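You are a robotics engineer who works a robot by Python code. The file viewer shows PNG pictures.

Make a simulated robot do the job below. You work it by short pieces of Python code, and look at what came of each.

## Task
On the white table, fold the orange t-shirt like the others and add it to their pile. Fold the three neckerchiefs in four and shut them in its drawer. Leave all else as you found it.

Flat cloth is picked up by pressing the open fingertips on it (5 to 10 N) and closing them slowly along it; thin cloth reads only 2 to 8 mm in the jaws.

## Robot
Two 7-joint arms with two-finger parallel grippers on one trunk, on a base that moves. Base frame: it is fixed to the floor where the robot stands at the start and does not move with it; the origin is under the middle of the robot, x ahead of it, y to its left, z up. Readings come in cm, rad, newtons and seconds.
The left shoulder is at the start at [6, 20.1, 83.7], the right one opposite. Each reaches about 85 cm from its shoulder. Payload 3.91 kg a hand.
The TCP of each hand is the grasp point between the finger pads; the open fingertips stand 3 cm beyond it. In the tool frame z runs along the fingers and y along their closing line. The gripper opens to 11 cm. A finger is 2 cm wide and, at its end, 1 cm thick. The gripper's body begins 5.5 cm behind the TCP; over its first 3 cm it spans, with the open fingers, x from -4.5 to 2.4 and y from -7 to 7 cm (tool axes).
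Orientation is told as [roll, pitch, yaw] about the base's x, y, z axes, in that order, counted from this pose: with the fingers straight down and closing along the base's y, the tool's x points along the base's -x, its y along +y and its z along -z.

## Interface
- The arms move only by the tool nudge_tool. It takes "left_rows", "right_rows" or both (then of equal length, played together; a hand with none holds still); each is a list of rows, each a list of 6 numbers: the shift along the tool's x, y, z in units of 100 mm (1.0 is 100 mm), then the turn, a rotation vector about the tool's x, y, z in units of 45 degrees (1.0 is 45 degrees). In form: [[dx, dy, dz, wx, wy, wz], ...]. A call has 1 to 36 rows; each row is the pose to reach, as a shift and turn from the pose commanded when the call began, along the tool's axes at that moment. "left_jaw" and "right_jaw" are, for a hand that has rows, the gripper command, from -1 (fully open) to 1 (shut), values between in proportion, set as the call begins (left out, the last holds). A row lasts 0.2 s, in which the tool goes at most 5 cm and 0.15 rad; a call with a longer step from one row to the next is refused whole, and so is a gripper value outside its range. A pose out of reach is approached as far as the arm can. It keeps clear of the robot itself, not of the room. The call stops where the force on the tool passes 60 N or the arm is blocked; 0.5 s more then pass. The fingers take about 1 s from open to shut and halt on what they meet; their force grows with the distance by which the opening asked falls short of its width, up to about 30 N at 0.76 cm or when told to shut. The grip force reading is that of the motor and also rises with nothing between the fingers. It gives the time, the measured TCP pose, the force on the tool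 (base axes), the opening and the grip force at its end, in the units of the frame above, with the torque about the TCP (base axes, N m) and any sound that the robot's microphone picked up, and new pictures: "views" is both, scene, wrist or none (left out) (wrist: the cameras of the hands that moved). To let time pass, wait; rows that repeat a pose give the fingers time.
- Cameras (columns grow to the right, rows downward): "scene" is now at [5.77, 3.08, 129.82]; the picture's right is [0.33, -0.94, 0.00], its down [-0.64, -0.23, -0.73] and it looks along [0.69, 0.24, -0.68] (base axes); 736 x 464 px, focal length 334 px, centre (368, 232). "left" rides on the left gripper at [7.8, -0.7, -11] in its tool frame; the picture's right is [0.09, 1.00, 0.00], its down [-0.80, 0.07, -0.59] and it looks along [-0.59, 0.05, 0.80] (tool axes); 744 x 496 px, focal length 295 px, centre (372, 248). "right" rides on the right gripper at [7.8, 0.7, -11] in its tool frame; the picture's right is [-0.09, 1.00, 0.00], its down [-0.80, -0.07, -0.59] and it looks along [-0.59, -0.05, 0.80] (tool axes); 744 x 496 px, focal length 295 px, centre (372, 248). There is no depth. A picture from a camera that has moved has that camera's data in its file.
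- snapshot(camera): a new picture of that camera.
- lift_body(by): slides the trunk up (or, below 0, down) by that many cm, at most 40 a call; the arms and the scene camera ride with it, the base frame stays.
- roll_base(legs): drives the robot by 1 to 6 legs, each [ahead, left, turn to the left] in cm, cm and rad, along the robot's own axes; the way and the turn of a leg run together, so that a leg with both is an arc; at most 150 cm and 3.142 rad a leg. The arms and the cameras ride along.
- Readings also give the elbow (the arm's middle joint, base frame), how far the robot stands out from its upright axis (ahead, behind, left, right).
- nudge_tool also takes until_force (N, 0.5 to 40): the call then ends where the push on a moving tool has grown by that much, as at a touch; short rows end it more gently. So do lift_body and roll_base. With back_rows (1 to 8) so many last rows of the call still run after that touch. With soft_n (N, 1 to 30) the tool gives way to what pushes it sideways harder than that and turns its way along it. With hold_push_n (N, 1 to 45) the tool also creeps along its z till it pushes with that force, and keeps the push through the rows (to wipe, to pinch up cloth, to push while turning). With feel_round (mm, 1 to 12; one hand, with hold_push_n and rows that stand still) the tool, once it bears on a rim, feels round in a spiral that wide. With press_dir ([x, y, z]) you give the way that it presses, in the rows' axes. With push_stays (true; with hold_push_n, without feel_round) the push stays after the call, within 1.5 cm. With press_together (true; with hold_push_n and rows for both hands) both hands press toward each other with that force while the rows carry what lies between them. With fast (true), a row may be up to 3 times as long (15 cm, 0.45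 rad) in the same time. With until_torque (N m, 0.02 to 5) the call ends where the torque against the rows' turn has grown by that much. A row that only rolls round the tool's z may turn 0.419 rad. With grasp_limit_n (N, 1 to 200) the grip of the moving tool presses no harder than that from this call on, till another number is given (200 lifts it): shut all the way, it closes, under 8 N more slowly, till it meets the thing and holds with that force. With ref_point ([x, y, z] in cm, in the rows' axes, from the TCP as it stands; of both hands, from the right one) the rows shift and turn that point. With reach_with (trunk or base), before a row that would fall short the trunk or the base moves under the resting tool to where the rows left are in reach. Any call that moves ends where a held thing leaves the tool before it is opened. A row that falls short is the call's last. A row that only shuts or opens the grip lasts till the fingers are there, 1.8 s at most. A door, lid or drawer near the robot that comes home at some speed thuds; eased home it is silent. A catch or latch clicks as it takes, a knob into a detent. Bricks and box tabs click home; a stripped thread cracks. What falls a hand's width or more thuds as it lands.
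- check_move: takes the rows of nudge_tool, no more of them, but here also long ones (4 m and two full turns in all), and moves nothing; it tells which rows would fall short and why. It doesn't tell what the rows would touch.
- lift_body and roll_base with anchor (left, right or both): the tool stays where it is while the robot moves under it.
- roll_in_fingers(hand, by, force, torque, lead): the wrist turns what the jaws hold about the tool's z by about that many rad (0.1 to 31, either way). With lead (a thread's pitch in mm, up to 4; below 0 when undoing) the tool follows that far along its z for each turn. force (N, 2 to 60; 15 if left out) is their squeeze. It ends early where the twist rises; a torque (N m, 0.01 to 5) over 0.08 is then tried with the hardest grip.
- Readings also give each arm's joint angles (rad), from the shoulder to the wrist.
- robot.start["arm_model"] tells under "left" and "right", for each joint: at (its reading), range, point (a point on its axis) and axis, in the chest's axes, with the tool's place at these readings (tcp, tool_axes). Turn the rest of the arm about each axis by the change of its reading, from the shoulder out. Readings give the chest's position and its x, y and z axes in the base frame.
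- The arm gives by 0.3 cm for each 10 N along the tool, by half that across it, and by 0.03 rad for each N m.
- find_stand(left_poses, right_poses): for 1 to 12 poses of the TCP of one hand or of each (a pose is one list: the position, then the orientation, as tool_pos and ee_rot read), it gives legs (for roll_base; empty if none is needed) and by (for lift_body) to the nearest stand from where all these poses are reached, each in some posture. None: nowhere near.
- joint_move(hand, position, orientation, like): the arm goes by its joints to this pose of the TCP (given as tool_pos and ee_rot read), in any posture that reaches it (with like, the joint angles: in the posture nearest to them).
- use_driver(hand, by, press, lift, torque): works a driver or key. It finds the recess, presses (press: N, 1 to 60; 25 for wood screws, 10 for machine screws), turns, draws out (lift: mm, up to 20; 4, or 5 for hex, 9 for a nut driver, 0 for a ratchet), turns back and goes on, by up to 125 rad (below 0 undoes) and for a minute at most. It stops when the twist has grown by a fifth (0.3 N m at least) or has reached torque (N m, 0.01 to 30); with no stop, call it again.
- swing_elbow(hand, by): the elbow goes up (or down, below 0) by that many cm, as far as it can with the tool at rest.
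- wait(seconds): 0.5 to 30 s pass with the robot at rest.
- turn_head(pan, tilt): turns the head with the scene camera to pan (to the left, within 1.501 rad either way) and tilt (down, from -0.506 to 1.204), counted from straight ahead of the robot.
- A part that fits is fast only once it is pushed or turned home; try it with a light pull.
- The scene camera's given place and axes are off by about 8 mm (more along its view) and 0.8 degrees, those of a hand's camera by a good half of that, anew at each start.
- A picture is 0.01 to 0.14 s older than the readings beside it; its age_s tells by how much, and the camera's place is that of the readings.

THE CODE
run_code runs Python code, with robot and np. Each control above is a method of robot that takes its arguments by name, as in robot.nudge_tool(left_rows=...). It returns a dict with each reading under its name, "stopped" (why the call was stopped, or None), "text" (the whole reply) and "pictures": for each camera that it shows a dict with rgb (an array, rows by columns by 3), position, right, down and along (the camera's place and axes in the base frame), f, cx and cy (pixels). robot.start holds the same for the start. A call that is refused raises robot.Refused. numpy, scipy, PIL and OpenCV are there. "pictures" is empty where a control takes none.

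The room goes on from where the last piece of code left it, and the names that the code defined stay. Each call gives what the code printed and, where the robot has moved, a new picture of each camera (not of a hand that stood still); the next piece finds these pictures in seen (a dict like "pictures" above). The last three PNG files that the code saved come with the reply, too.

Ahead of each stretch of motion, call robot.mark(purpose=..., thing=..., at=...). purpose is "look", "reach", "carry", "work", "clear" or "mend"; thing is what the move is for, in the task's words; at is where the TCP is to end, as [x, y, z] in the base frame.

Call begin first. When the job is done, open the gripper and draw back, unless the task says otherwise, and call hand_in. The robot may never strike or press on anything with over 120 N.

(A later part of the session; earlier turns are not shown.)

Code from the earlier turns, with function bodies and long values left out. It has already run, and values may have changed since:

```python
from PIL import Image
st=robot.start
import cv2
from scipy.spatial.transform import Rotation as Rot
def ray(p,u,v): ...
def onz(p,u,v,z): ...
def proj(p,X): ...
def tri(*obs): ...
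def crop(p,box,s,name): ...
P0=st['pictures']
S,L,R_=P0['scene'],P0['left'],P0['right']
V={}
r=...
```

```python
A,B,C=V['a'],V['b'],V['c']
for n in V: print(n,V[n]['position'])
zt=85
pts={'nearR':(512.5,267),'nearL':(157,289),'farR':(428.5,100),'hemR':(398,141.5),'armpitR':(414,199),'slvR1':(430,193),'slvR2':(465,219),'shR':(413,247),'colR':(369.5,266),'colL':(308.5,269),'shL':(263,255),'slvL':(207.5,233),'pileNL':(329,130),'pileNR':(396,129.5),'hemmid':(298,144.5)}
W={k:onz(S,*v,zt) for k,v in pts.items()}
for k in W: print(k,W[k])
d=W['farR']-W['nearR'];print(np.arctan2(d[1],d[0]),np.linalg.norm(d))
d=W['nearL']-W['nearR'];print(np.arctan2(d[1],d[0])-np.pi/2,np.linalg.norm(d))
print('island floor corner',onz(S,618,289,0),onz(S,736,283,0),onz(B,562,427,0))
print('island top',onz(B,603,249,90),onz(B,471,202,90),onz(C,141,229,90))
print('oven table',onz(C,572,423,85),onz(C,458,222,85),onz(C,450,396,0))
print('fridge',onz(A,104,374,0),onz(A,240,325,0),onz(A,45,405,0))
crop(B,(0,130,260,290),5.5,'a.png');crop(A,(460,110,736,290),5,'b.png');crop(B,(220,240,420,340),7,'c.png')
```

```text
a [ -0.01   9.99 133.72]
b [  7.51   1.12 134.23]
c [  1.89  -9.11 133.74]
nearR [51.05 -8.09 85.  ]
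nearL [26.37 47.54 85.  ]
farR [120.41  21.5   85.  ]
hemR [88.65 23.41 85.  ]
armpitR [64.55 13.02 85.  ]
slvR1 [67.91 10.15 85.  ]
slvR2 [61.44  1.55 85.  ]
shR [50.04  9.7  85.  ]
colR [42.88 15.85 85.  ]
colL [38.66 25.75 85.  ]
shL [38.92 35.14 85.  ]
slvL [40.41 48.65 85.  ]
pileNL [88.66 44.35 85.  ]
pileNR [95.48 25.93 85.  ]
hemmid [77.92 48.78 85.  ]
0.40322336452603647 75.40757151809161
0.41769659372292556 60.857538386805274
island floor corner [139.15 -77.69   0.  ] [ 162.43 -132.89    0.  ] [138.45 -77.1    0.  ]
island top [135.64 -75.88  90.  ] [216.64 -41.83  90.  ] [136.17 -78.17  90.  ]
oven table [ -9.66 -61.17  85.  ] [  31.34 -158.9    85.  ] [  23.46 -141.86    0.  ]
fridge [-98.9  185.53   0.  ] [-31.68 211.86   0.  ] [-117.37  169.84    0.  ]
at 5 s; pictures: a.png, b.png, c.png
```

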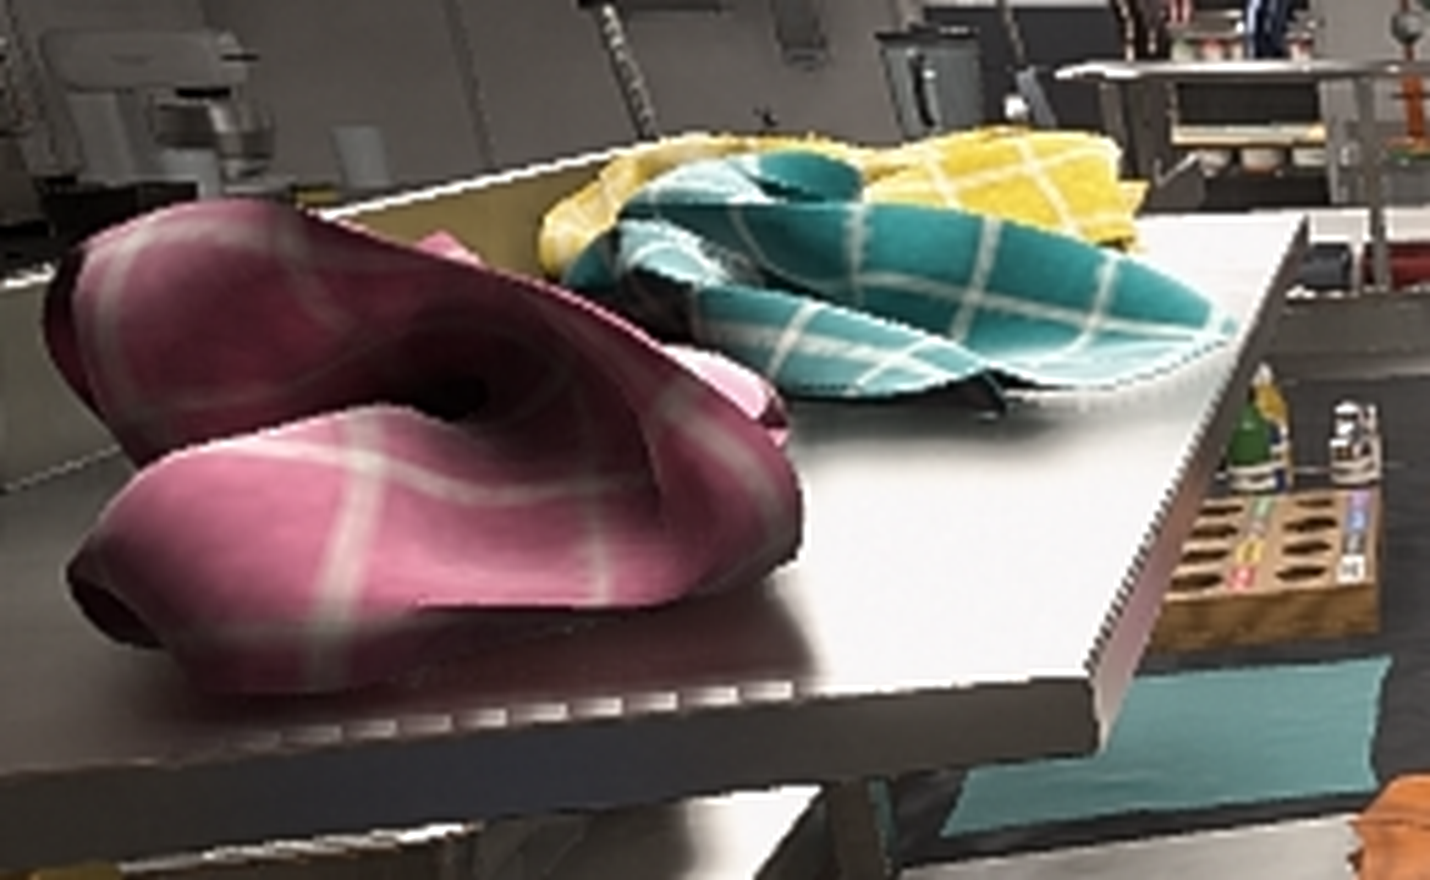

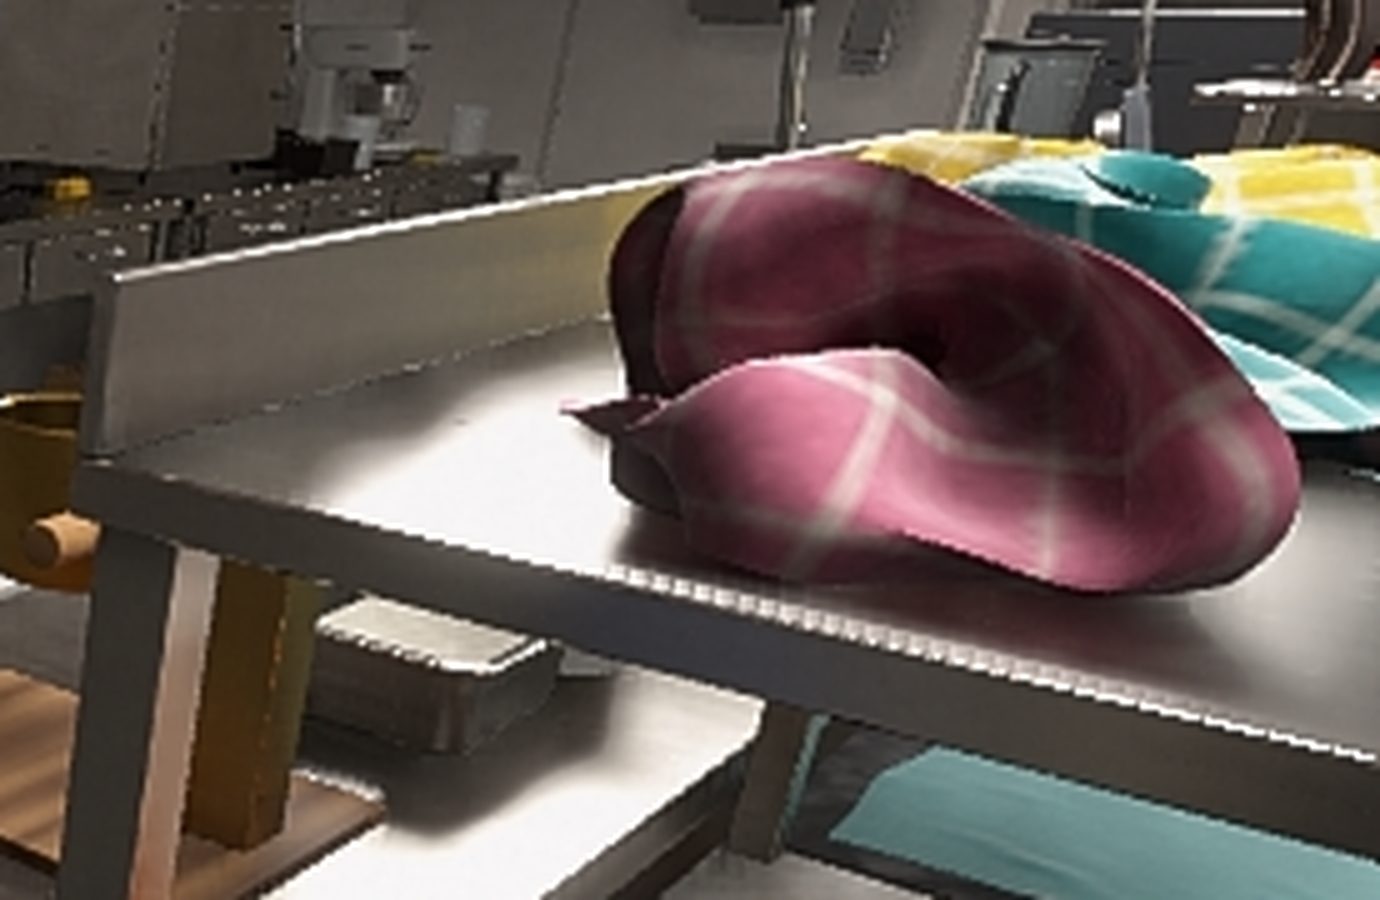

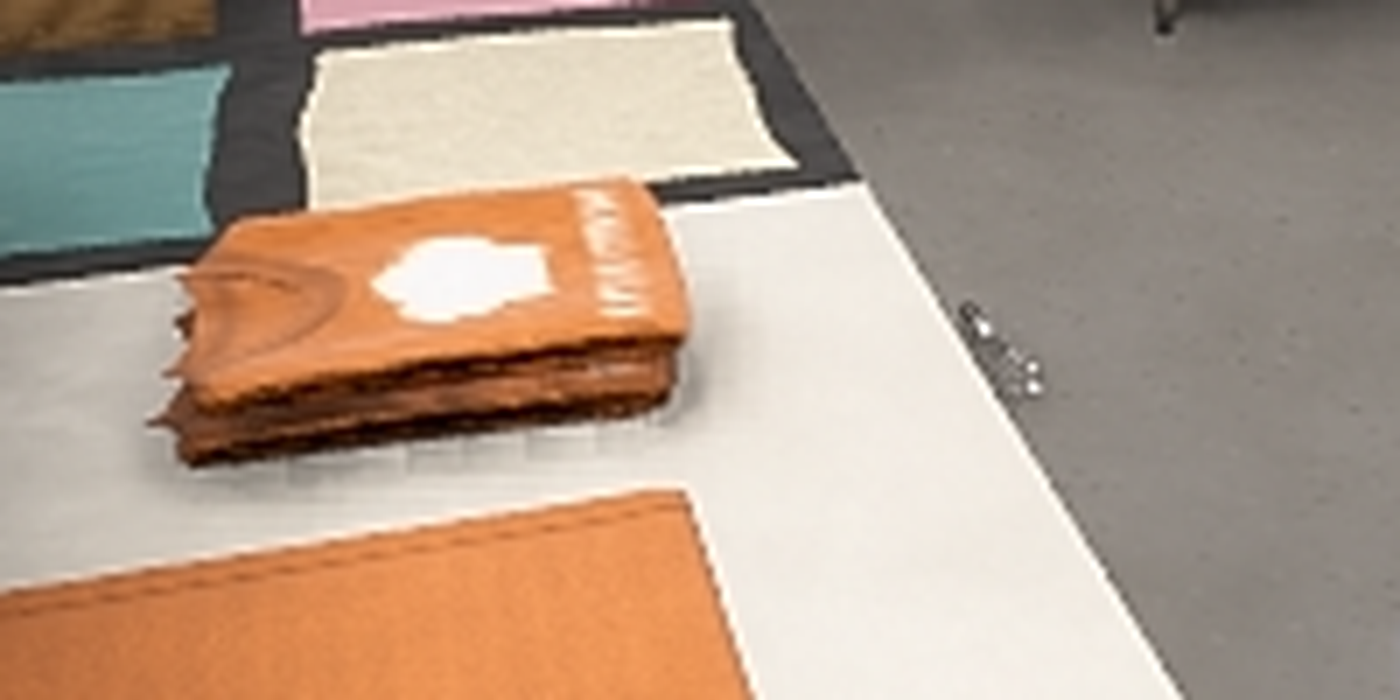

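```python
from PIL import ImageDraw
def zoom(p,box,s,name=None,step=10,marks=(),gamma=1.0):
    rgb=p['rgb'] if isinstance(p,dict) else p
    if gamma!=1: rgb=(255*(rgb/255.)**gamma).astype(np.uint8)
    im=Image.fromarray(rgb).crop(box); im=im.resize((int(im.width*s),int(im.height*s)),Image.BICUBIC)
    d=ImageDraw.Draw(im)
    for x in range((box[0]//step+1)*step,box[2],step):
        X=(x-box[0])*s; d.line([X,0,X,8],fill=(0,255,0)); d.text((X+2,8),str(x),fill=(0,255,0))
        for y in range((box[1]//step+1)*step,box[3],step):
            Y=(y-box[1])*s; d.ellipse([X-1,Y-1,X+1,Y+1],fill=(0,255,0))
    for y in range((box[1]//step+1)*step,box[3],step):
        Y=(y-box[1])*s; d.line([0,Y,8,Y],fill=(0,255,0)); d.text((10,Y-5),str(y),fill=(0,255,0))
    for m in marks:
        X=(m[0]-box[0])*s;Y=(m[1]-box[1])*s; d.line([X-6,Y,X+6,Y],fill=(0,0,255),width=1); d.line([X,Y-6,X,Y+6],fill=(0,0,255),width=1)
    if name: im.save(name)
    return im
def mosaic(ims,cols,name):
    w=max(i.width for i in ims);h=max(i.height for i in ims);rows=(len(ims)+cols-1)//cols
    M=Image.new('RGB',(w*cols,h*rows))
    for k,i in enumerate(ims): M.paste(i,((k%cols)*w,(k//cols)*h))
    M.save(name)
def around(p,u,v,r=20,s=9,**k): return zoom(p,(int(u-r),int(v-r),int(u+r),int(v+r)),s,**k)
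mosaic([around(S,266,240,gamma=.6),around(S,324,255,gamma=.6),around(S,487,232,gamma=.6),around(S,574,252,gamma=.6),
        around(B,414,408,gamma=.6),around(B,499,416,gamma=.6),around(A,582,438,gamma=.6),around(C,15,444,gamma=.6)],4,'a.png')
mosaic([around(L,250,196,30,8,gamma=.6),around(L,472,214,30,8,gamma=.6),around(R_,278,216,30,8,gamma=.6),around(R_,492,199,30,8,gamma=.6)],2,'b.png')
```

```text
at 5 s; pictures: a.png, b.png
```

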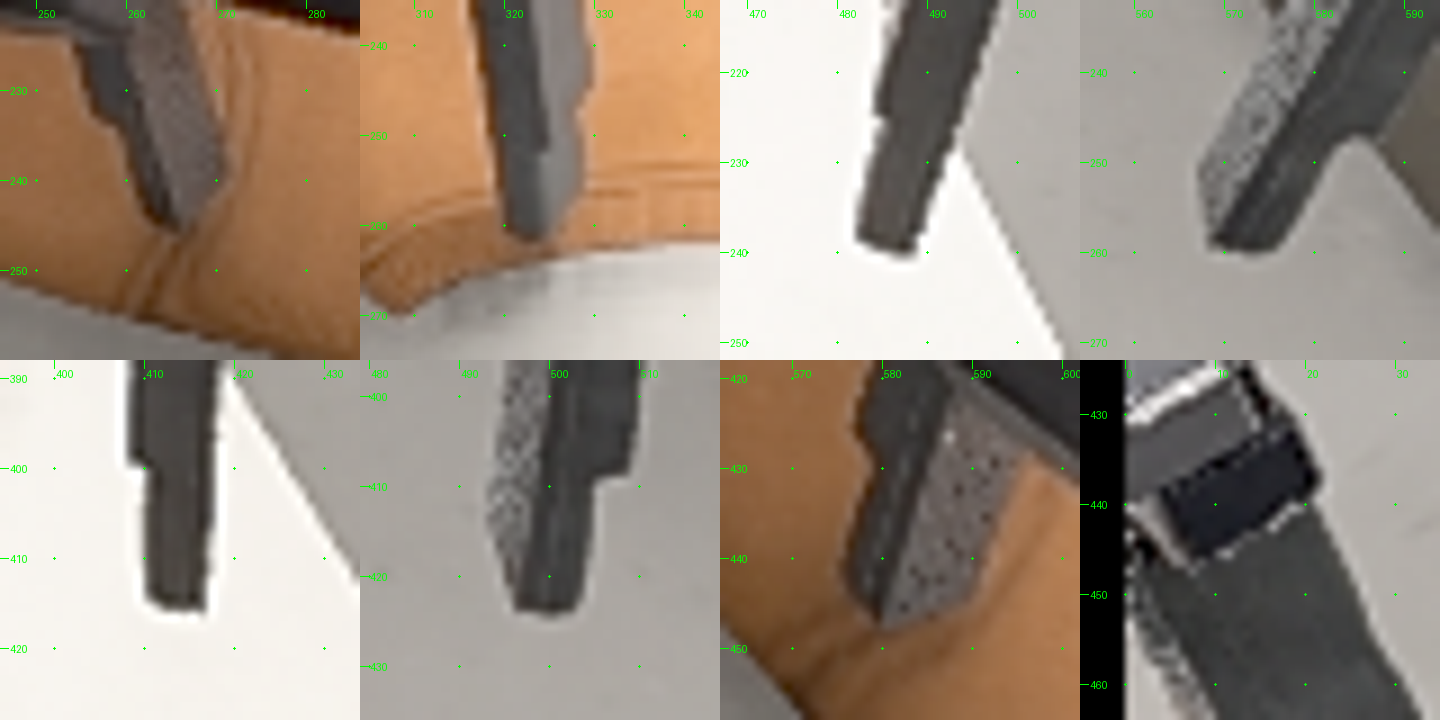

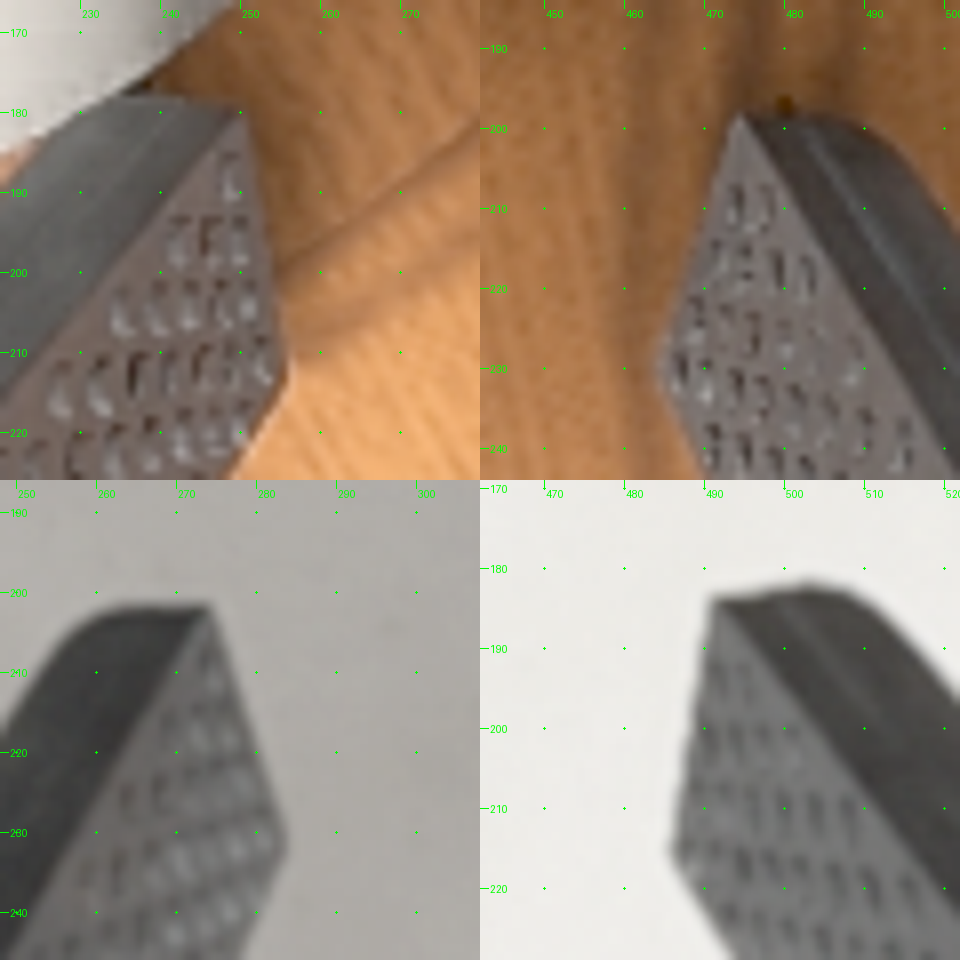

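```python
g=dict(r=15,s=9)
mosaic([around(S,369,266,**g),around(S,308,269,**g),around(S,208,233,**g),around(S,465,219,**g),around(S,413,247,**g),
 around(S,512,270,**g),around(S,263,255,**g),around(S,434,421,gamma=.6,**g),around(S,428,100,**g),around(S,398,142,**g),
 around(S,295,42,gamma=.6,**g),around(S,160,290,gamma=.6,**g),around(S,414,199,**g),around(S,430,193,**g),around(S,272,435,gamma=.6,**g),
 around(L,95,200,**g),around(L,273,130,**g),around(L,720,205,**g),around(L,482,153,gamma=.6,**g),around(L,25,375,**g)],5,'a.png')
mosaic([around(R_,379,192,**g),around(R_,482,277,**g),around(R_,598,167,**g),around(R_,386,72,gamma=.6,**g),around(R_,729,50,**g),
 around(B,449,443,**g),around(B,392,388,**g),around(B,345,434,**g),around(B,343,267,**g),around(B,318,310,**g),
 around(B,199,255,gamma=.6,**g),around(B,237,170,**g),around(B,339,372,**g),around(B,354,364,**g),around(A,476,203,gamma=.6,**g),
 around(A,520,384,gamma=.6,**g),around(A,455,413,gamma=.6,**g),around(A,482,166,gamma=.6,**g),around(A,586,456,gamma=.6,**g),around(B,158,288,gamma=.6,**g)],5,'b.png')
```

```text
at 5 s; pictures: a.png, b.png
```

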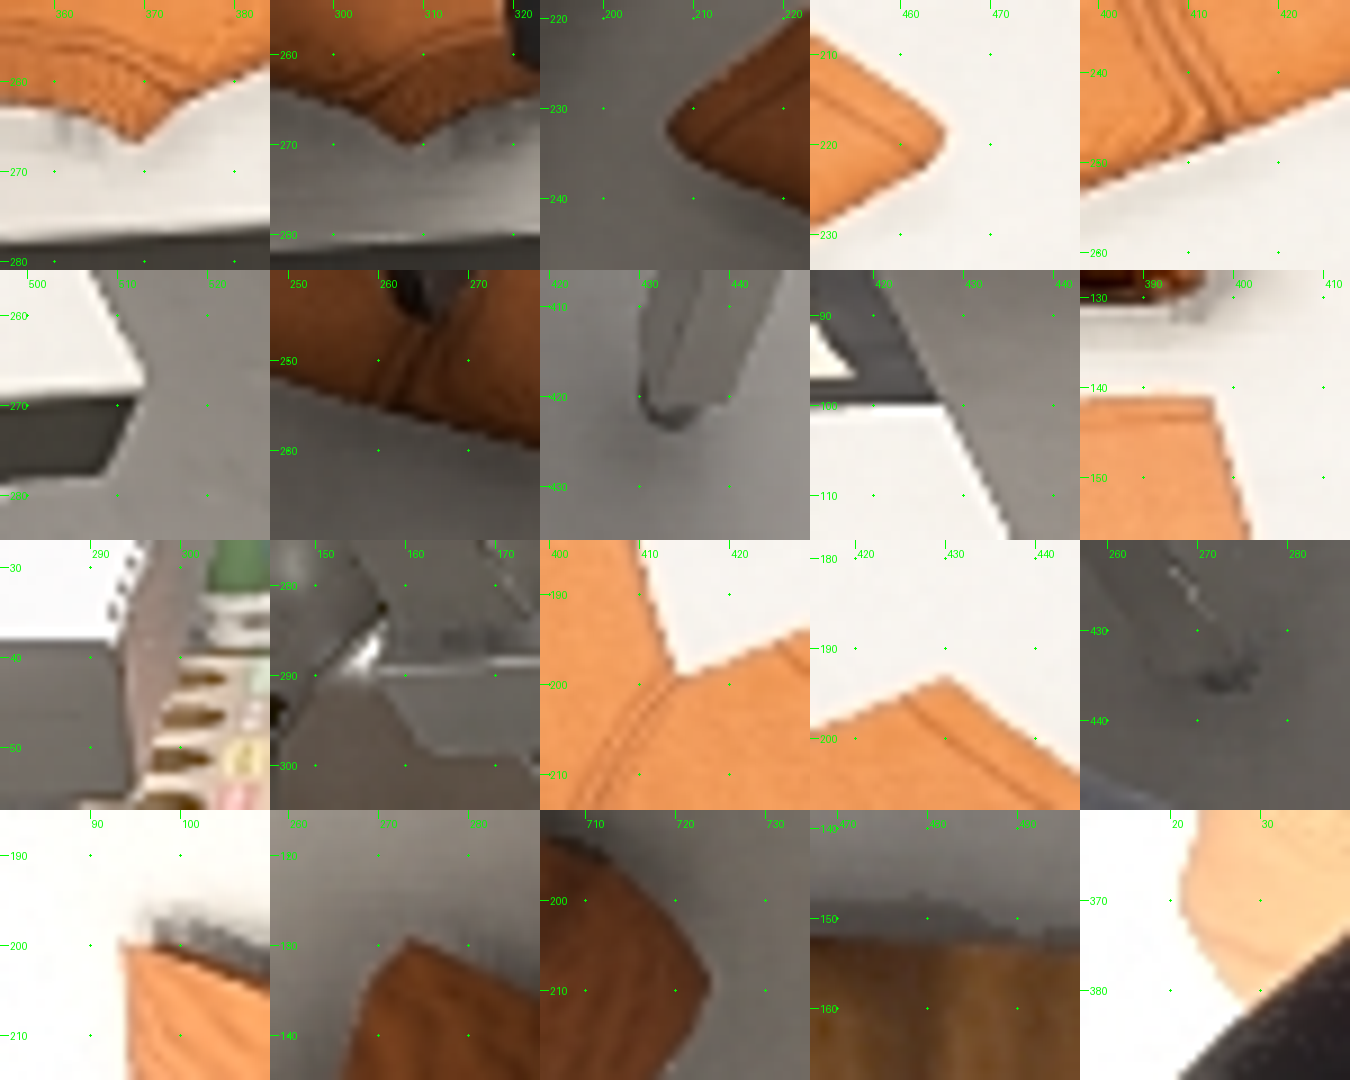

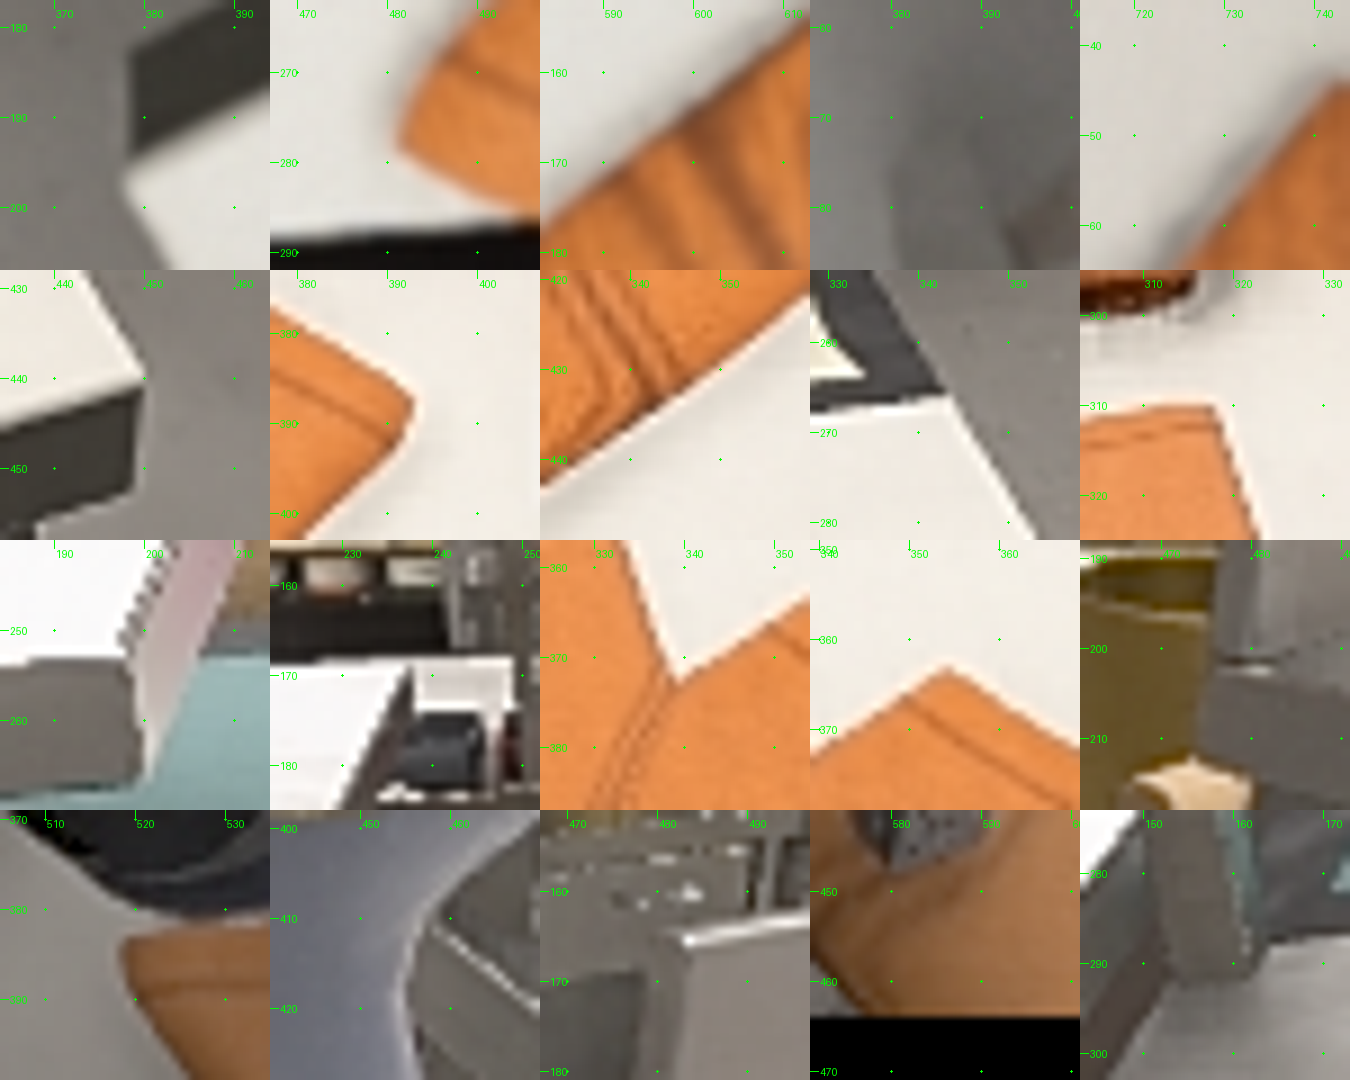

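```python
from scipy.optimize import least_squares
R0=np.diag([-1.,1,-1])
def toolR(rpy): return Rot.from_euler('xyz',rpy).as_matrix()@R0
def corr(p,e):
    M=np.array([p['right'],p['down'],p['along']],float).T
    q=dict(p); q['position']=np.array(p['position'],float)+M@e[:3]
    M2=M@Rot.from_rotvec(e[3:6]).as_matrix(); q['right'],q['down'],q['along']=M2.T
    if len(e)>6: q['f']=p['f']*(1+e[6])
    return q
Lp,Lr=np.array(st['left_tool_pos']),toolR(st['left_ee_rot']);Rp,Rr=np.array(st['right_tool_pos']),toolR(st['right_ee_rot'])
# finger obs: (cam,pic,toolpos,toolR,sx,sy,u,v)
FO=[('scene',S,Lp,Lr,1,1,266,246.3),('scene',S,Lp,Lr,-1,1,271.3,238),('scene',S,Lp,Lr,1,-1,320,260.7),('scene',S,Rp,Rr,1,1,488.7,240.5),('scene',S,Rp,Rr,1,-1,568.3,259.3),('scene',S,Rp,Rr,-1,-1,567,251),
('scene',B,Rp,Rr,1,1,416.7,415.7),('scene',B,Rp,Rr,1,-1,496.3,424),('scene',A,Lp,Lr,1,1,579.7,448),('scene',A,Lp,Lr,-1,1,590,444.5),
('left',L,Lp,Lr,1,-1,250.5,179.7),('left',L,Lp,Lr,-1,-1,256,212.5),('left',L,Lp,Lr,1,1,474.2,197.8),('left',L,Lp,Lr,-1,1,464,230.5),
('right',R_,Rp,Rr,1,-1,274.3,201.3),('right',R_,Rp,Rr,-1,-1,284,232),('right',R_,Rp,Rr,1,1,490.8,183.5),('right',R_,Rp,Rr,-1,1,485.5,215.7)]
PO={'colR':[('scene',S,369.2,267),('left',L,93.5,199.3),('right',R_,742.5,43.5)],
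'colL':[('scene',S,308.5,270),('left',L,273.2,129)],
'slvL':[('scene',S,207,232.3),('left',L,724,208.7),('scene',A,518.3,383.7)],
'slvR':[('scene',S,465,218.7),('right',R_,481.5,278),('scene',B,393,388),('left',L,21,370.5)],
'shR':[('scene',S,413.7,247.5),('right',R_,598.3,165.5),('scene',B,343.3,433.7)],
'shL':[('scene',S,261.5,255.3),('left',L,483,152.7)],
'nearR':[('scene',S,513,267.7),('right',R_,377.7,196.5),('scene',B,450,440.3)],
'nearRb':[('scene',S,508.5,277.5),('right',R_,378.3,183),('scene',B,449,452.3)],
'farR':[('scene',S,428,99.7),('scene',B,343.5,265.8)],
'hemR':[('scene',S,397.7,141.2),('scene',B,318,310)],
'armpitR':[('scene',S,414.3,199.2),('scene',B,339,372.7)],
'slvR1':[('scene',S,430,193.2),('scene',B,354.3,363)],
'shelfc':[('scene',S,293,38.3),('scene',B,198,252.7)],
'shelfcb':[('scene',S,295,55.5),('scene',B,200,267)],
}
def fit(usef=False):
    names=list(PO); X0=[tri(*[(p,u,v) for c,p,u,v in PO[n]])[0] for n in names]
    ci={'scene':0,'left':1,'right':2}
    def res(x):
        E=x[:21].reshape(3,7); tipz,hw=x[21:23]; X=x[23:].reshape(-1,3); r=[]
        for c,p,tp,tr,sx,sy,u,v in FO:
            r+=list((proj(corr(p,E[ci[c]]),tp+tr@[sx*hw,sy*5.495,tipz])-[u,v])/(0.7 if c=='scene' else 1))
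        for n,Xn in zip(names,X):
            for c,p,u,v in PO[n]: r+=list((proj(corr(p,E[ci[c]]),Xn)-[u,v])/(0.7 if c=='scene' else 1.5))
        for i,k in enumerate((1,.6,.6)):
            r+=list(E[i]/(k*np.array([.6,.6,1,.01,.01,.01,0.03 if usef else 1e-5])))
        r+=[(tipz-3)/.2,(hw-1)/.1]
        return np.array(r)
    s=least_squares(res,np.r_[np.zeros(21),3,1,np.ravel(X0)],loss='soft_l1',x_scale='jac')
    return s,names
for uf in (False,True):
    s,names=fit(uf)
    np.set_printoptions(precision=3)
    print('cost',s.cost); print(s.x[:21].reshape(3,7),s.x[21:23])
    for n,X in zip(names,s.x[23:].reshape(-1,3)): print(n,X.round(2))
    print(s.fun.round(1))
```

```text
cost 16.057715948731218
[[-0.121 -0.231 -0.453 -0.007 -0.016 -0.006 -0.   ]
 [ 0.361  0.027  0.751 -0.004  0.001 -0.006  0.   ]
 [-0.526  0.067  0.315  0.001 -0.001  0.003  0.   ]] [2.897 0.941]
colR [42.02 16.61 85.11]
colL [37.56 26.45 85.17]
slvL [39.34 49.73 85.3 ]
slvR [60.45  2.56 85.37]
shR [49.51 10.43 85.01]
shL [37.66 36.18 85.31]
nearR [50.75 -7.35 84.74]
nearRb [50.66 -7.31 82.15]
farR [121.07  23.96  84.08]
hemR [88.29 25.12 84.64]
armpitR [64.24 14.15 84.66]
slvR1 [67.6  11.38 84.65]
shelfc [ 38.21  23.25 121.51]
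shelfcb [ 37.76  23.   120.06]
[ 0.5 -1.   0.7  1.4 -0.9 -0.2  0.7  0.4 -0.8 -0.5 -0.1 -1.4  1.2  1.1 -0.9  0.1  0.3 -0.8 -0.1 -0.   0.1 -0.8  0.1  0.4  0.2  0.6 -0.1 -0.6  0.
  0.1  0.  -0.2 -0.2 -0.3 -0.   0.3  0.5 -0.3  0.1 -0.6  0.2  0.4 -0.3  0.3 -0.1  0.2 -0.  -0.1  0.   0.  -0.1  0.1  0.5  0.5  0.2 -0.6  0.   0.2
  0.3  4.2  0.5 -0.5  0.   0.2 -0.4  0.6 -0.6  0.1 -0.3  0.1  0.1  0.4 -0.  -0.1 -0.2 -0.3  0.3  0.  -0.5 -0.1 -0.7 -0.  -0.1 -0.1  0.1  0.1  0.1
  0.1 -0.1 -0.1  0.1  0.1 -0.1 -0.  -0.  -0.   0.   0.  -0.2 -0.1  0.2  0.1  0.2  0.1 -0.2 -0.1 -0.2 -0.4 -0.5 -0.7 -1.6 -0.6 -0.   1.   0.1  1.3
 -0.6  0.1 -1.1  0.  -1.5  0.2  0.5  0.2 -0.2  0.6  0.  -0.5 -0.6]
cost 15.761597567501497
[[-0.139 -0.218 -0.055 -0.006 -0.015 -0.006 -0.007]
 [ 0.363  0.035  0.696 -0.004  0.001 -0.006  0.002]
 [-0.514  0.082  0.262  0.001 -0.002  0.003  0.003]] [2.879 0.94 ]
colR [42.03 16.6  85.11]
colL [37.56 26.44 85.17]
slvL [39.32 49.66 85.37]
slvR [60.47  2.53 85.35]
shR [49.52 10.41 85.02]
shL [37.66 36.18 85.32]
nearR [50.74 -7.37 84.77]
nearRb [50.65 -7.33 82.17]
farR [115.76  22.9   86.42]
hemR [85.76 24.39 86.15]
armpitR [63.38 13.94 85.37]
slvR1 [66.58 11.2  85.46]
shelfc [ 38.78  23.57 121.28]
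shelfcb [ 38.32  23.32 119.82]
[ 0.5 -1.   0.7  1.4 -1.  -0.2  0.7  0.3 -0.7 -0.6 -0.1 -1.4  1.1  1.3 -0.8  0.2  0.3 -0.7 -0.1  0.   0.1 -0.8  0.1  0.4  0.2  0.7 -0.1 -0.6  0.
  0.2  0.  -0.2 -0.2 -0.2  0.   0.3  0.5 -0.3  0.1 -0.6  0.2  0.4 -0.3  0.4 -0.1  0.2  0.2 -0.1  0.  -0.  -0.2  0.   0.3  0.7  0.1 -0.6  0.   0.1
  0.3  3.9  0.4 -0.5  0.   0.2 -0.3  0.6 -0.7  0.1 -0.3  0.1  0.   0.4 -0.1 -0.1 -0.2 -0.4  0.2  0.  -0.6 -0.1 -0.6 -0.1 -0.1 -0.1  0.1  0.1  0.1
  0.1 -0.2 -0.1  0.1  0.1 -0.1 -0.  -0.  -0.   0.   0.  -0.2 -0.1  0.2  0.1  0.2  0.1 -0.2 -0.1 -0.2 -0.4 -0.1 -0.6 -1.5 -0.6 -0.2  1.   0.1  1.2
 -0.7  0.1 -1.1  0.1 -1.4  0.2  0.4  0.2 -0.3  0.5  0.1 -0.6 -0.6]
at 5 s; pictures: none, as the robot has not moved
```

```python
s,names=fit(False)
ERR={c:s.x[:21].reshape(3,7)[i][:6].copy() for i,c in enumerate(('scene','left','right'))}
def cal(p,c='scene'): return corr(p,ERR[c])
ZT=84.6
Sc,Bc,Ac=cal(S),cal(B),cal(A)
nR=onz(Sc,513,267.7,ZT); fR=onz(Sc,428,99.7,ZT); nL=onz(Sc,156,290,ZT); fRb=onz(Bc,343.5,265.8,ZT)
print(nR,fR,fRb,nL,np.linalg.norm(fR-nR),np.linalg.norm(nL-nR),np.arctan2(*(fR-nR)[[1,0]]),np.arctan2(*(nL-nR)[[1,0]])-np.pi/2)
TF={'o':np.array([nR[0],nR[1],0]),'th':0.419}
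def TR(): return Rot.from_euler('z',TF['th']).as_matrix()
def t2b(p): return TF['o']+TR()@np.array(p,float)
def b2t(p): return TR().T@(np.array(p,float)-TF['o'])
def tcam(p):
    q=dict(p); q['position']=b2t(p['position'])
    for k in('right','down','along'): q[k]=TR().T@np.array(p[k])
    return q
def topdown(q,z,ur=(-5,82),wr=(-5,65),s=14,name=None,grid=5,marks=(),gamma=1,polys=()):
    us=np.arange(ur[0],ur[1],1/s)+.5/s; ws=np.arange(wr[1],wr[0],-1/s)-.5/s
    U,Wm=np.meshgrid(us,ws); X=np.stack([U,Wm,np.full_like(U,z)],-1)-q['position']
    zz=X@q['along']; mx=(q['cx']+q['f']*(X@q['right'])/zz-.5).astype(np.float32); my=(q['cy']+q['f']*(X@q['down'])/zz-.5).astype(np.float32)
    mx[zz<=0]=-10
    out=cv2.remap(q['rgb'],mx,my,cv2.INTER_CUBIC)
    if gamma!=1: out=(255*(out/255.)**gamma).astype(np.uint8)
    im=Image.fromarray(out); d=ImageDraw.Draw(im)
    px=lambda u,w:((u-ur[0])*s,(wr[1]-w)*s)
    if grid:
        for u in range(int(np.ceil(ur[0]/grid))*grid,int(ur[1])+1,grid):
            d.text((px(u,0)[0]+2,2),str(u),fill=(0,0,255))
            for w in range(int(np.ceil(wr[0]/grid))*grid,int(wr[1])+1,grid):
                x,y=px(u,w); d.line([x-3,y,x+3,y],fill=(0,0,255)); d.line([x,y-3,x,y+3],fill=(0,0,255))
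        for w in range(int(np.ceil(wr[0]/grid))*grid,int(wr[1])+1,grid): d.text((2,px(0,w)[1]-10),str(w),fill=(0,0,255))
    for m in marks:
        x,y=px(*m[:2]); d.ellipse([x-4,y-4,x+4,y+4],outline=(0,255,0),width=2)
    for pl in polys: d.line([px(*m[:2]) for m in pl],fill=(0,255,0),width=1)
    if name: im.save(name)
    return im
topdown(tcam(Sc),84.8,name='a.png')
topdown(tcam(Bc),89,ur=(40,80),wr=(5,45),s=25,name='b.png')
topdown(tcam(Bc),122,ur=(-5,82),wr=(25,65),s=14,name='c.png')
print(b2t([0.3,0.21,0]),b2t(st['left_tool_pos']),b2t(st['right_tool_pos']))
```

```text
[50.947 -7.363 84.6  ] [119.718  23.688  84.6  ] [119.925  23.786  84.6  ] [25.273 48.963 84.6  ] 75.45619639436148 61.901693590271734 0.42410964757562997 0.42766874683385914
[-43.184  27.523   0.   ] [ 6.211 39.033 88.67 ] [-3.65   2.045 97.08 ]
at 5 s; pictures: a.png, b.png, c.png
```

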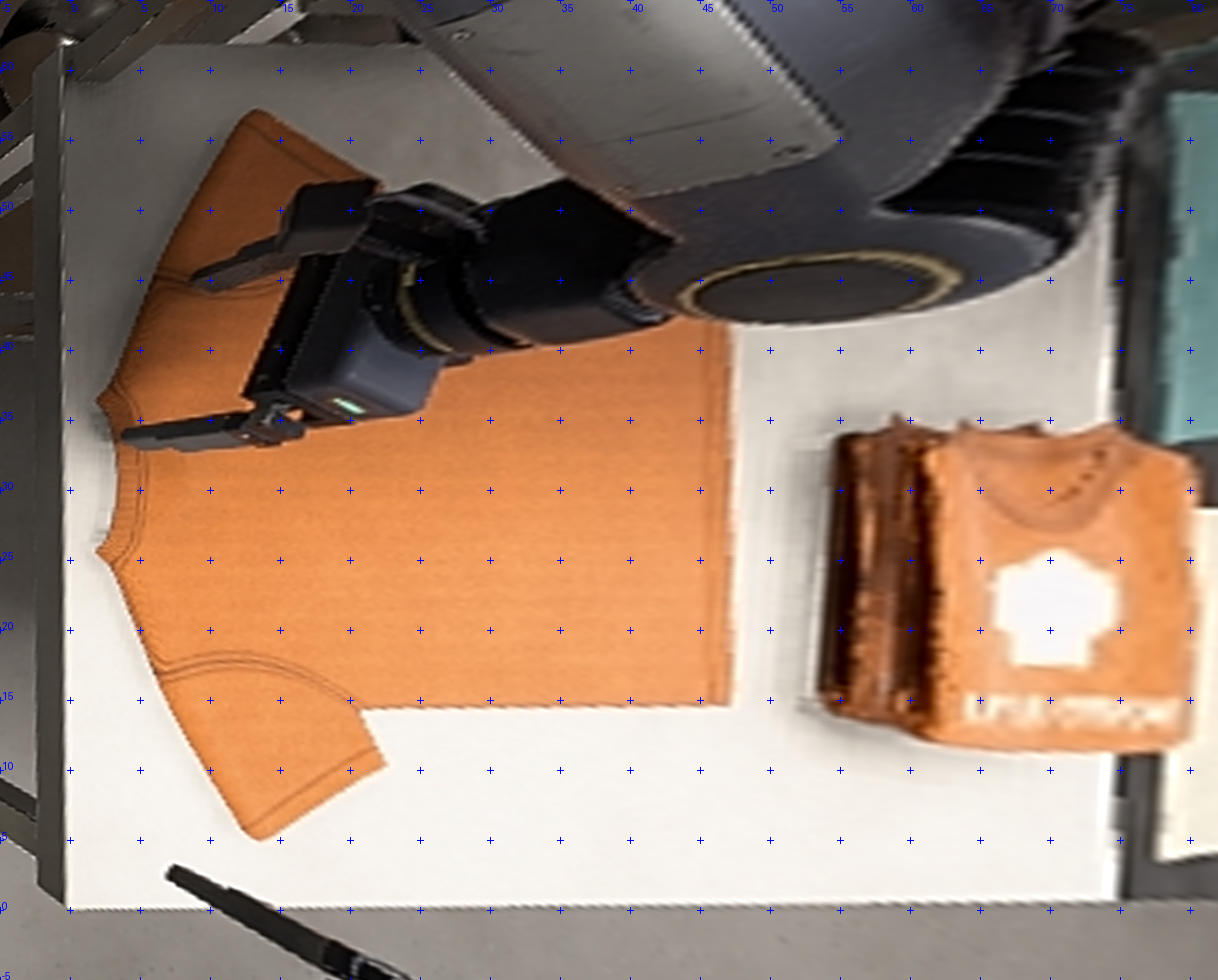

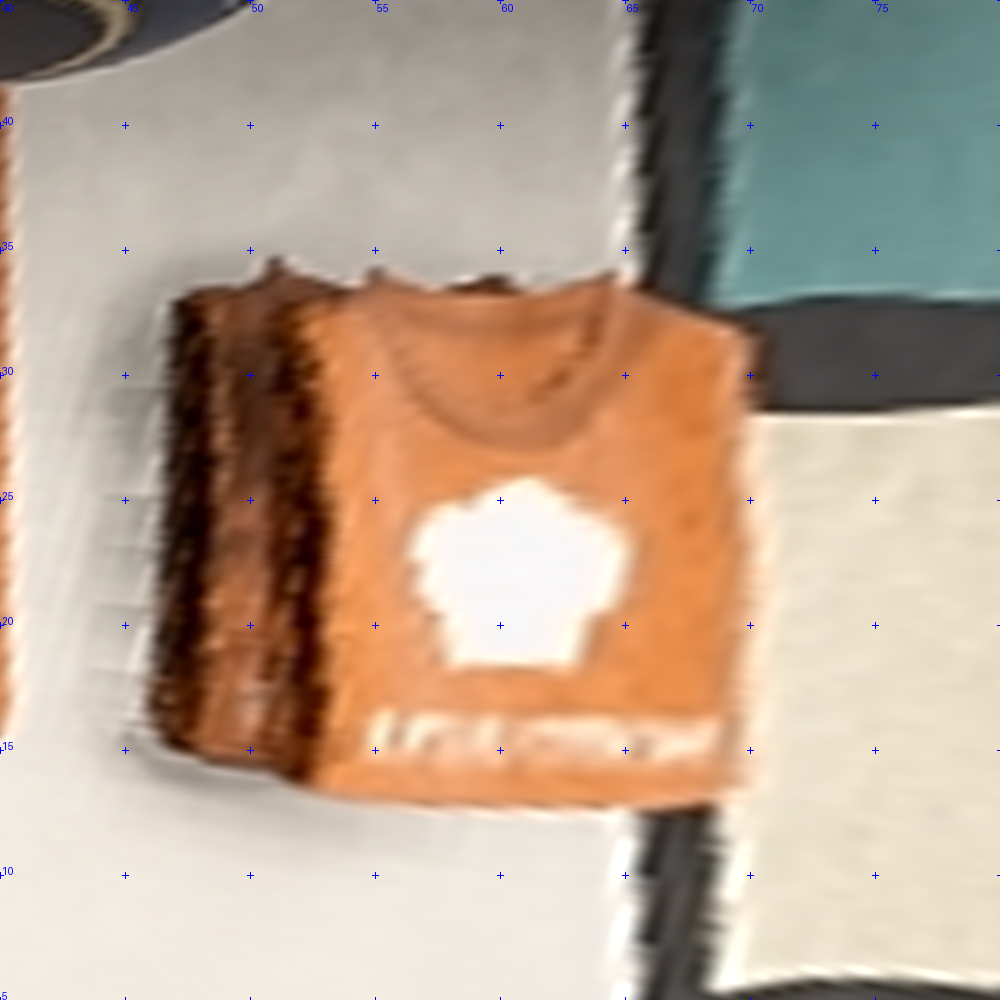

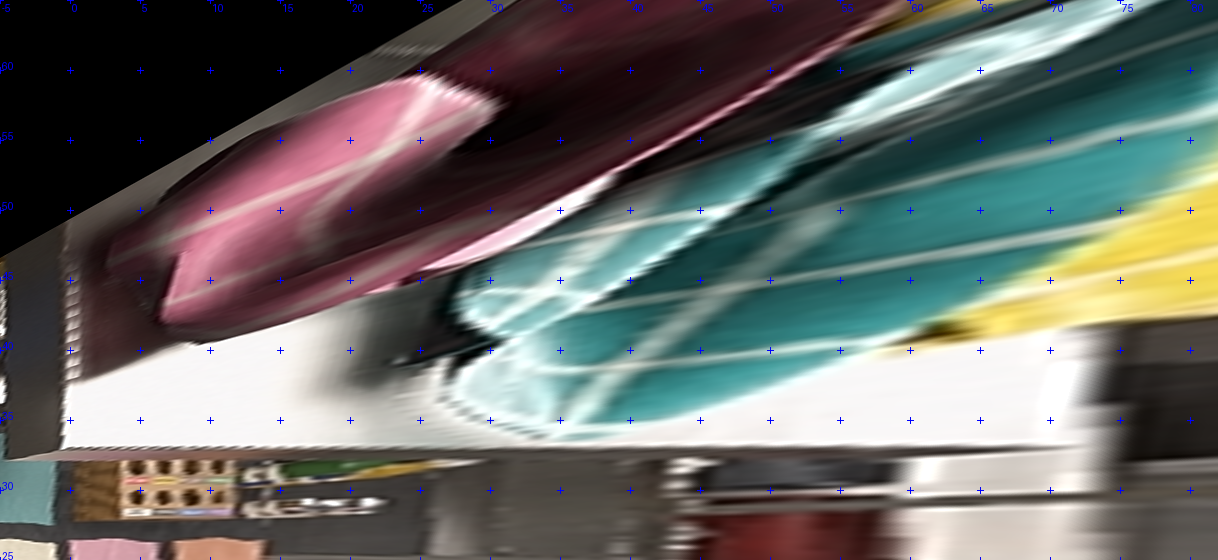

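```python
TF['th']=0.4255; TF['o']=np.array([50.7,-7.45,0])
AM=st['arm_model']
def fk(h,q):
    m=AM[h]; Rm=np.eye(3); t=np.zeros(3); pts=[];axs=[]
    for i in range(7):
        p=Rm@np.array(m['point'][i])+t; a=Rm@np.array(m['axis'][i]); a=a/np.linalg.norm(a)
        pts.append(p);axs.append(a)
        Ri=Rot.from_rotvec(a*(q[i]-m['at'][i])).as_matrix()
        Rm=Ri@Rm; t=Ri@(t-p)+p
    return Rm@np.array(m['tcp'])+t, Rm@np.array(m['tool_axes']).T, np.array(pts), np.array(axs)
def ik(h,p,Rt,q0,it=60):
    q=np.array(q0,float); rg=np.array(AM[h]['range'])
    for _ in range(it):
        x,Rx,pts,axs=fk(h,q)
        e=np.r_[(p-x)/30,Rot.from_matrix(Rt@Rx.T).as_rotvec()]
        if np.linalg.norm(e)<1e-4: break
        J=np.r_[np.cross(axs,x-pts).T/30,axs.T]
        dq=J.T@np.linalg.solve(J@J.T+1e-3*np.eye(6),e); n=np.abs(dq).max()
        if n>.3: dq*=.3/n
        q=np.clip(q+dq,rg[:,0]+.03,rg[:,1]-.03)
    return q,np.linalg.norm(e[:3])*30,np.linalg.norm(e[3:]),pts
for h in AM:
    x,Rx,pts,axs=fk(h,AM[h]['at']); print(h,np.linalg.norm(np.diff(pts,axis=0),axis=1))
    for j4 in (0.035,0.3,0.6,1,2,2.65):
        q=np.array(AM[h]['at']);q[3]=j4; pts=fk(h,q)[2]; print(j4,np.linalg.norm(pts[5]-pts[1]).round(1),end='; ')
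robot.mark(purpose="look",thing="the way round the white table",at=[40.7,30.8,88.7])
r=robot.turn_head(pan=-0.45,tilt=1.1); D=r['pictures']['scene']; crop(D,(0,0,736,464),2,'a.png')
```

```text
left [16.093 10.147 23.655  9.975 21.224  7.   ]
0.035 65.0; 0.3 64.3; 0.6 62.1; 1 57.1; 2 35.2; 2.65 16.0; right [16.09  10.143 23.663  9.985 21.22   7.   ]
0.035 65.0; 0.3 64.3; 0.6 62.1; 1 57.1; 2 35.2; 2.65 16.0;
at 7 s; pictures: scene, a.png
```

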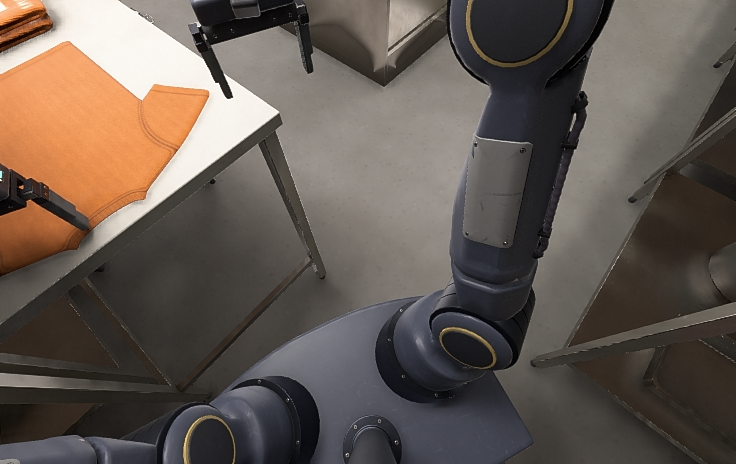

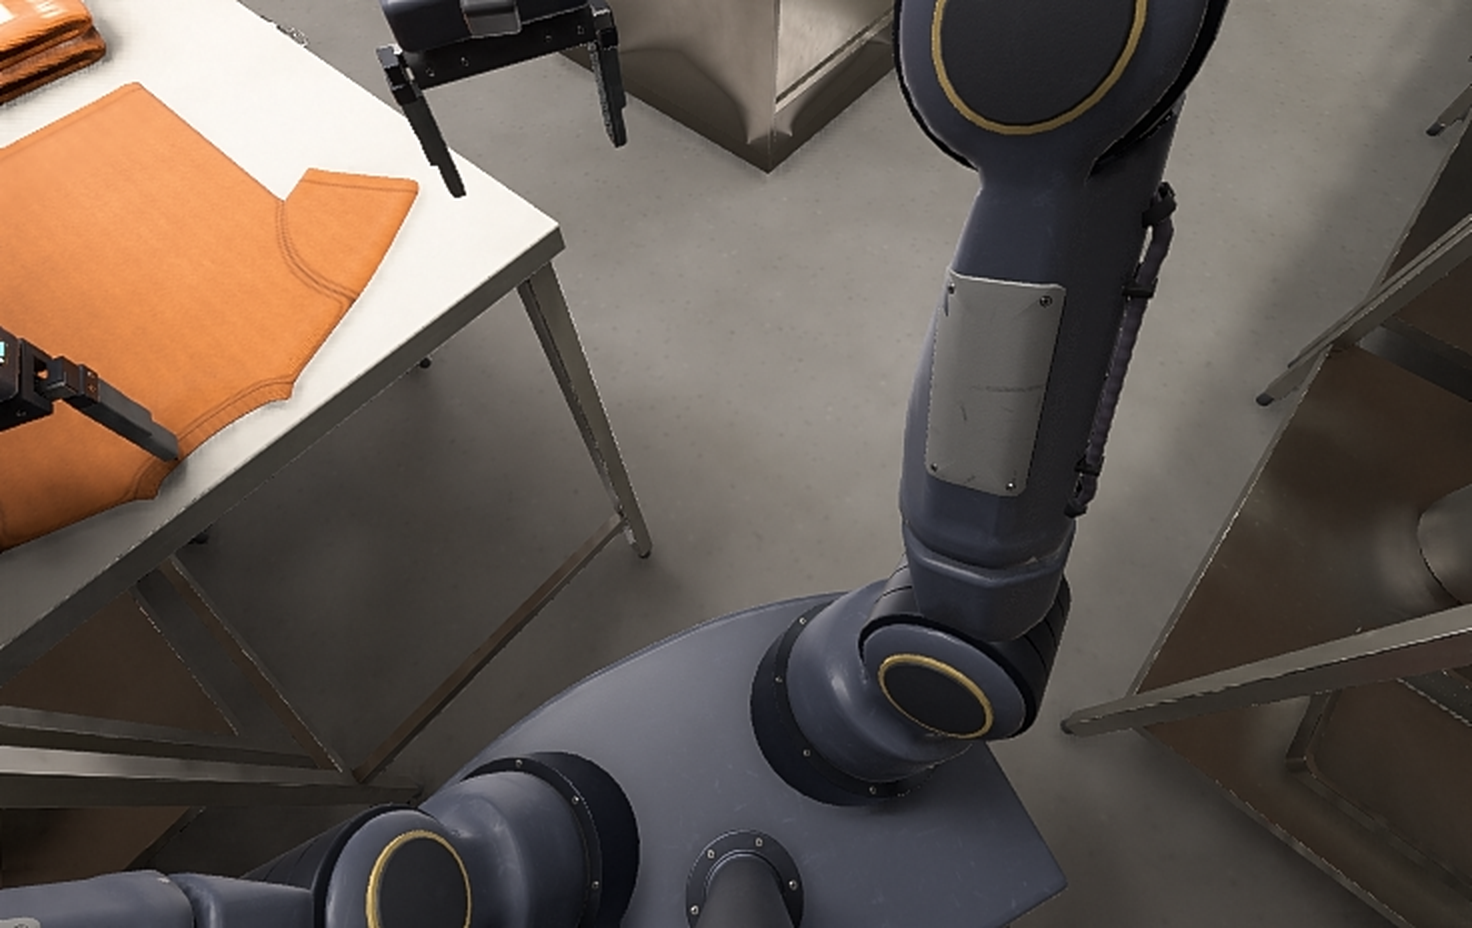

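```python
Dc=cal(D)
for uv in [(215,400),(250,362),(300,333),(350,313),(400,299),(425,296),(494,372),(533,442),(400,464)]:
    print(uv,onz(Dc,*uv,66).round(1))
print('leg',b2t(onz(Dc,322,278,0)),'oven leg',b2t(onz(Dc,533,364,0)),b2t(onz(Dc,632,201,0)),'island',b2t(onz(Dc,384,86,0)))
print('handle',[ (b2t(x[0]),x[1]) for x in (tri((Dc,139,11),(Bc,358.5,283.7)),tri((Dc,153,20),(Bc,368.5,295)))])
def hand(yaw=0,tilt=0,roll=0):
    """tool rotation in the table frame. yaw 0: facing +w, closing along u; tilt>0: fingers point ahead; roll about the facing axis"""
    return Rot.from_euler('z',np.pi/2+np.radians(yaw)).as_matrix()@Rot.from_euler('y',-np.radians(tilt)).as_matrix()@Rot.from_euler('x',np.radians(roll)).as_matrix()@R0
def rpy_of(Rt): return list(Rot.from_matrix(TR()@Rt@R0.T).as_euler('xyz'))
def pose(p,Rt): return [float(x) for x in list(t2b(p))+rpy_of(Rt)]
def legs_end(legs,x,y,th):
    for a,l,t in legs:
        if abs(t)>1e-6: dx=(a*np.sin(t)-l*(1-np.cos(t)))/t; dy=(a*(1-np.cos(t))+l*np.sin(t))/t
        else: dx,dy=a,l
        x+=dx*np.cos(th)-dy*np.sin(th); y+=dx*np.sin(th)+dy*np.cos(th); th+=t
    return x,y,th
for tl in (40,25,10):
  try:
    f=robot.find_stand(left_poses=[pose([14,53,87.3],hand(0,tl)),pose([14,8,88],hand())],right_poses=[pose([45,46,87.5],hand(0,tl)),pose([45,16,88],hand()),pose([68,24,95],hand())])
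    print(f)
    if f.get('legs') is not None:
        x,y,th=legs_end(f['legs'],.3,.21,0); print(b2t([x,y,0]),np.degrees(th-TF['th']))
  except Exception as e: print('ERR',e)
```

```text
(215, 400) [14.2 20.8 66. ]
(250, 362) [17.4 13.9 66. ]
(300, 333) [18.3  4.4 66. ]
(350, 313) [17.8 -5.2 66. ]
(400, 299) [ 16.2 -14.7  66. ]
(425, 296) [ 14.7 -19.2  66. ]
(494, 372) [ -1.8 -23.3  66. ]
(533, 442) [-12.8 -22.9  66. ]
(400, 464) [-6.5 -2.8 66. ]
leg [1.806 3.828 0.   ] oven leg [-77.565 -21.72    0.   ] [ -78.206 -110.914    0.   ] island [ 52.265 -96.893   0.   ]
handle [(array([318.472, -76.247, -49.845]), [array([-1.8,  0.6]), array([ 1.3, -0. ])]), (array([183.418, -44.155,   9.68 ]), [array([ 0.1, -0.2]), array([-0.1,  0.1])])]
{'stopped': None, 'text': 'legs: [[90.0, -7.5, 0.0], [0.0, 0.0, 1.571]]\nby: 0.0', 'legs': [[90.0, -7.5, 0.0], [0.0, 0.0, 1.571]], 'by': 0.0, 'pictures': {}}
[ 36.135 -16.2     0.   ] 65.6323154322358
{'stopped': None, 'text': 'legs: [[90.0, 0.0, 0.0], [0.0, 0.0, 1.571]]\nby: -10.0', 'legs': [[90.0, 0.0, 0.0], [0.0, 0.0, 1.571]], 'by': -10.0, 'pictures': {}}
[39.231 -9.369  0.   ] 65.6323154322358
{'stopped': None, 'text': 'legs: None\nby: None', 'legs': None, 'by': None, 'pictures': {}}
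at 7 s; pictures: scene
```

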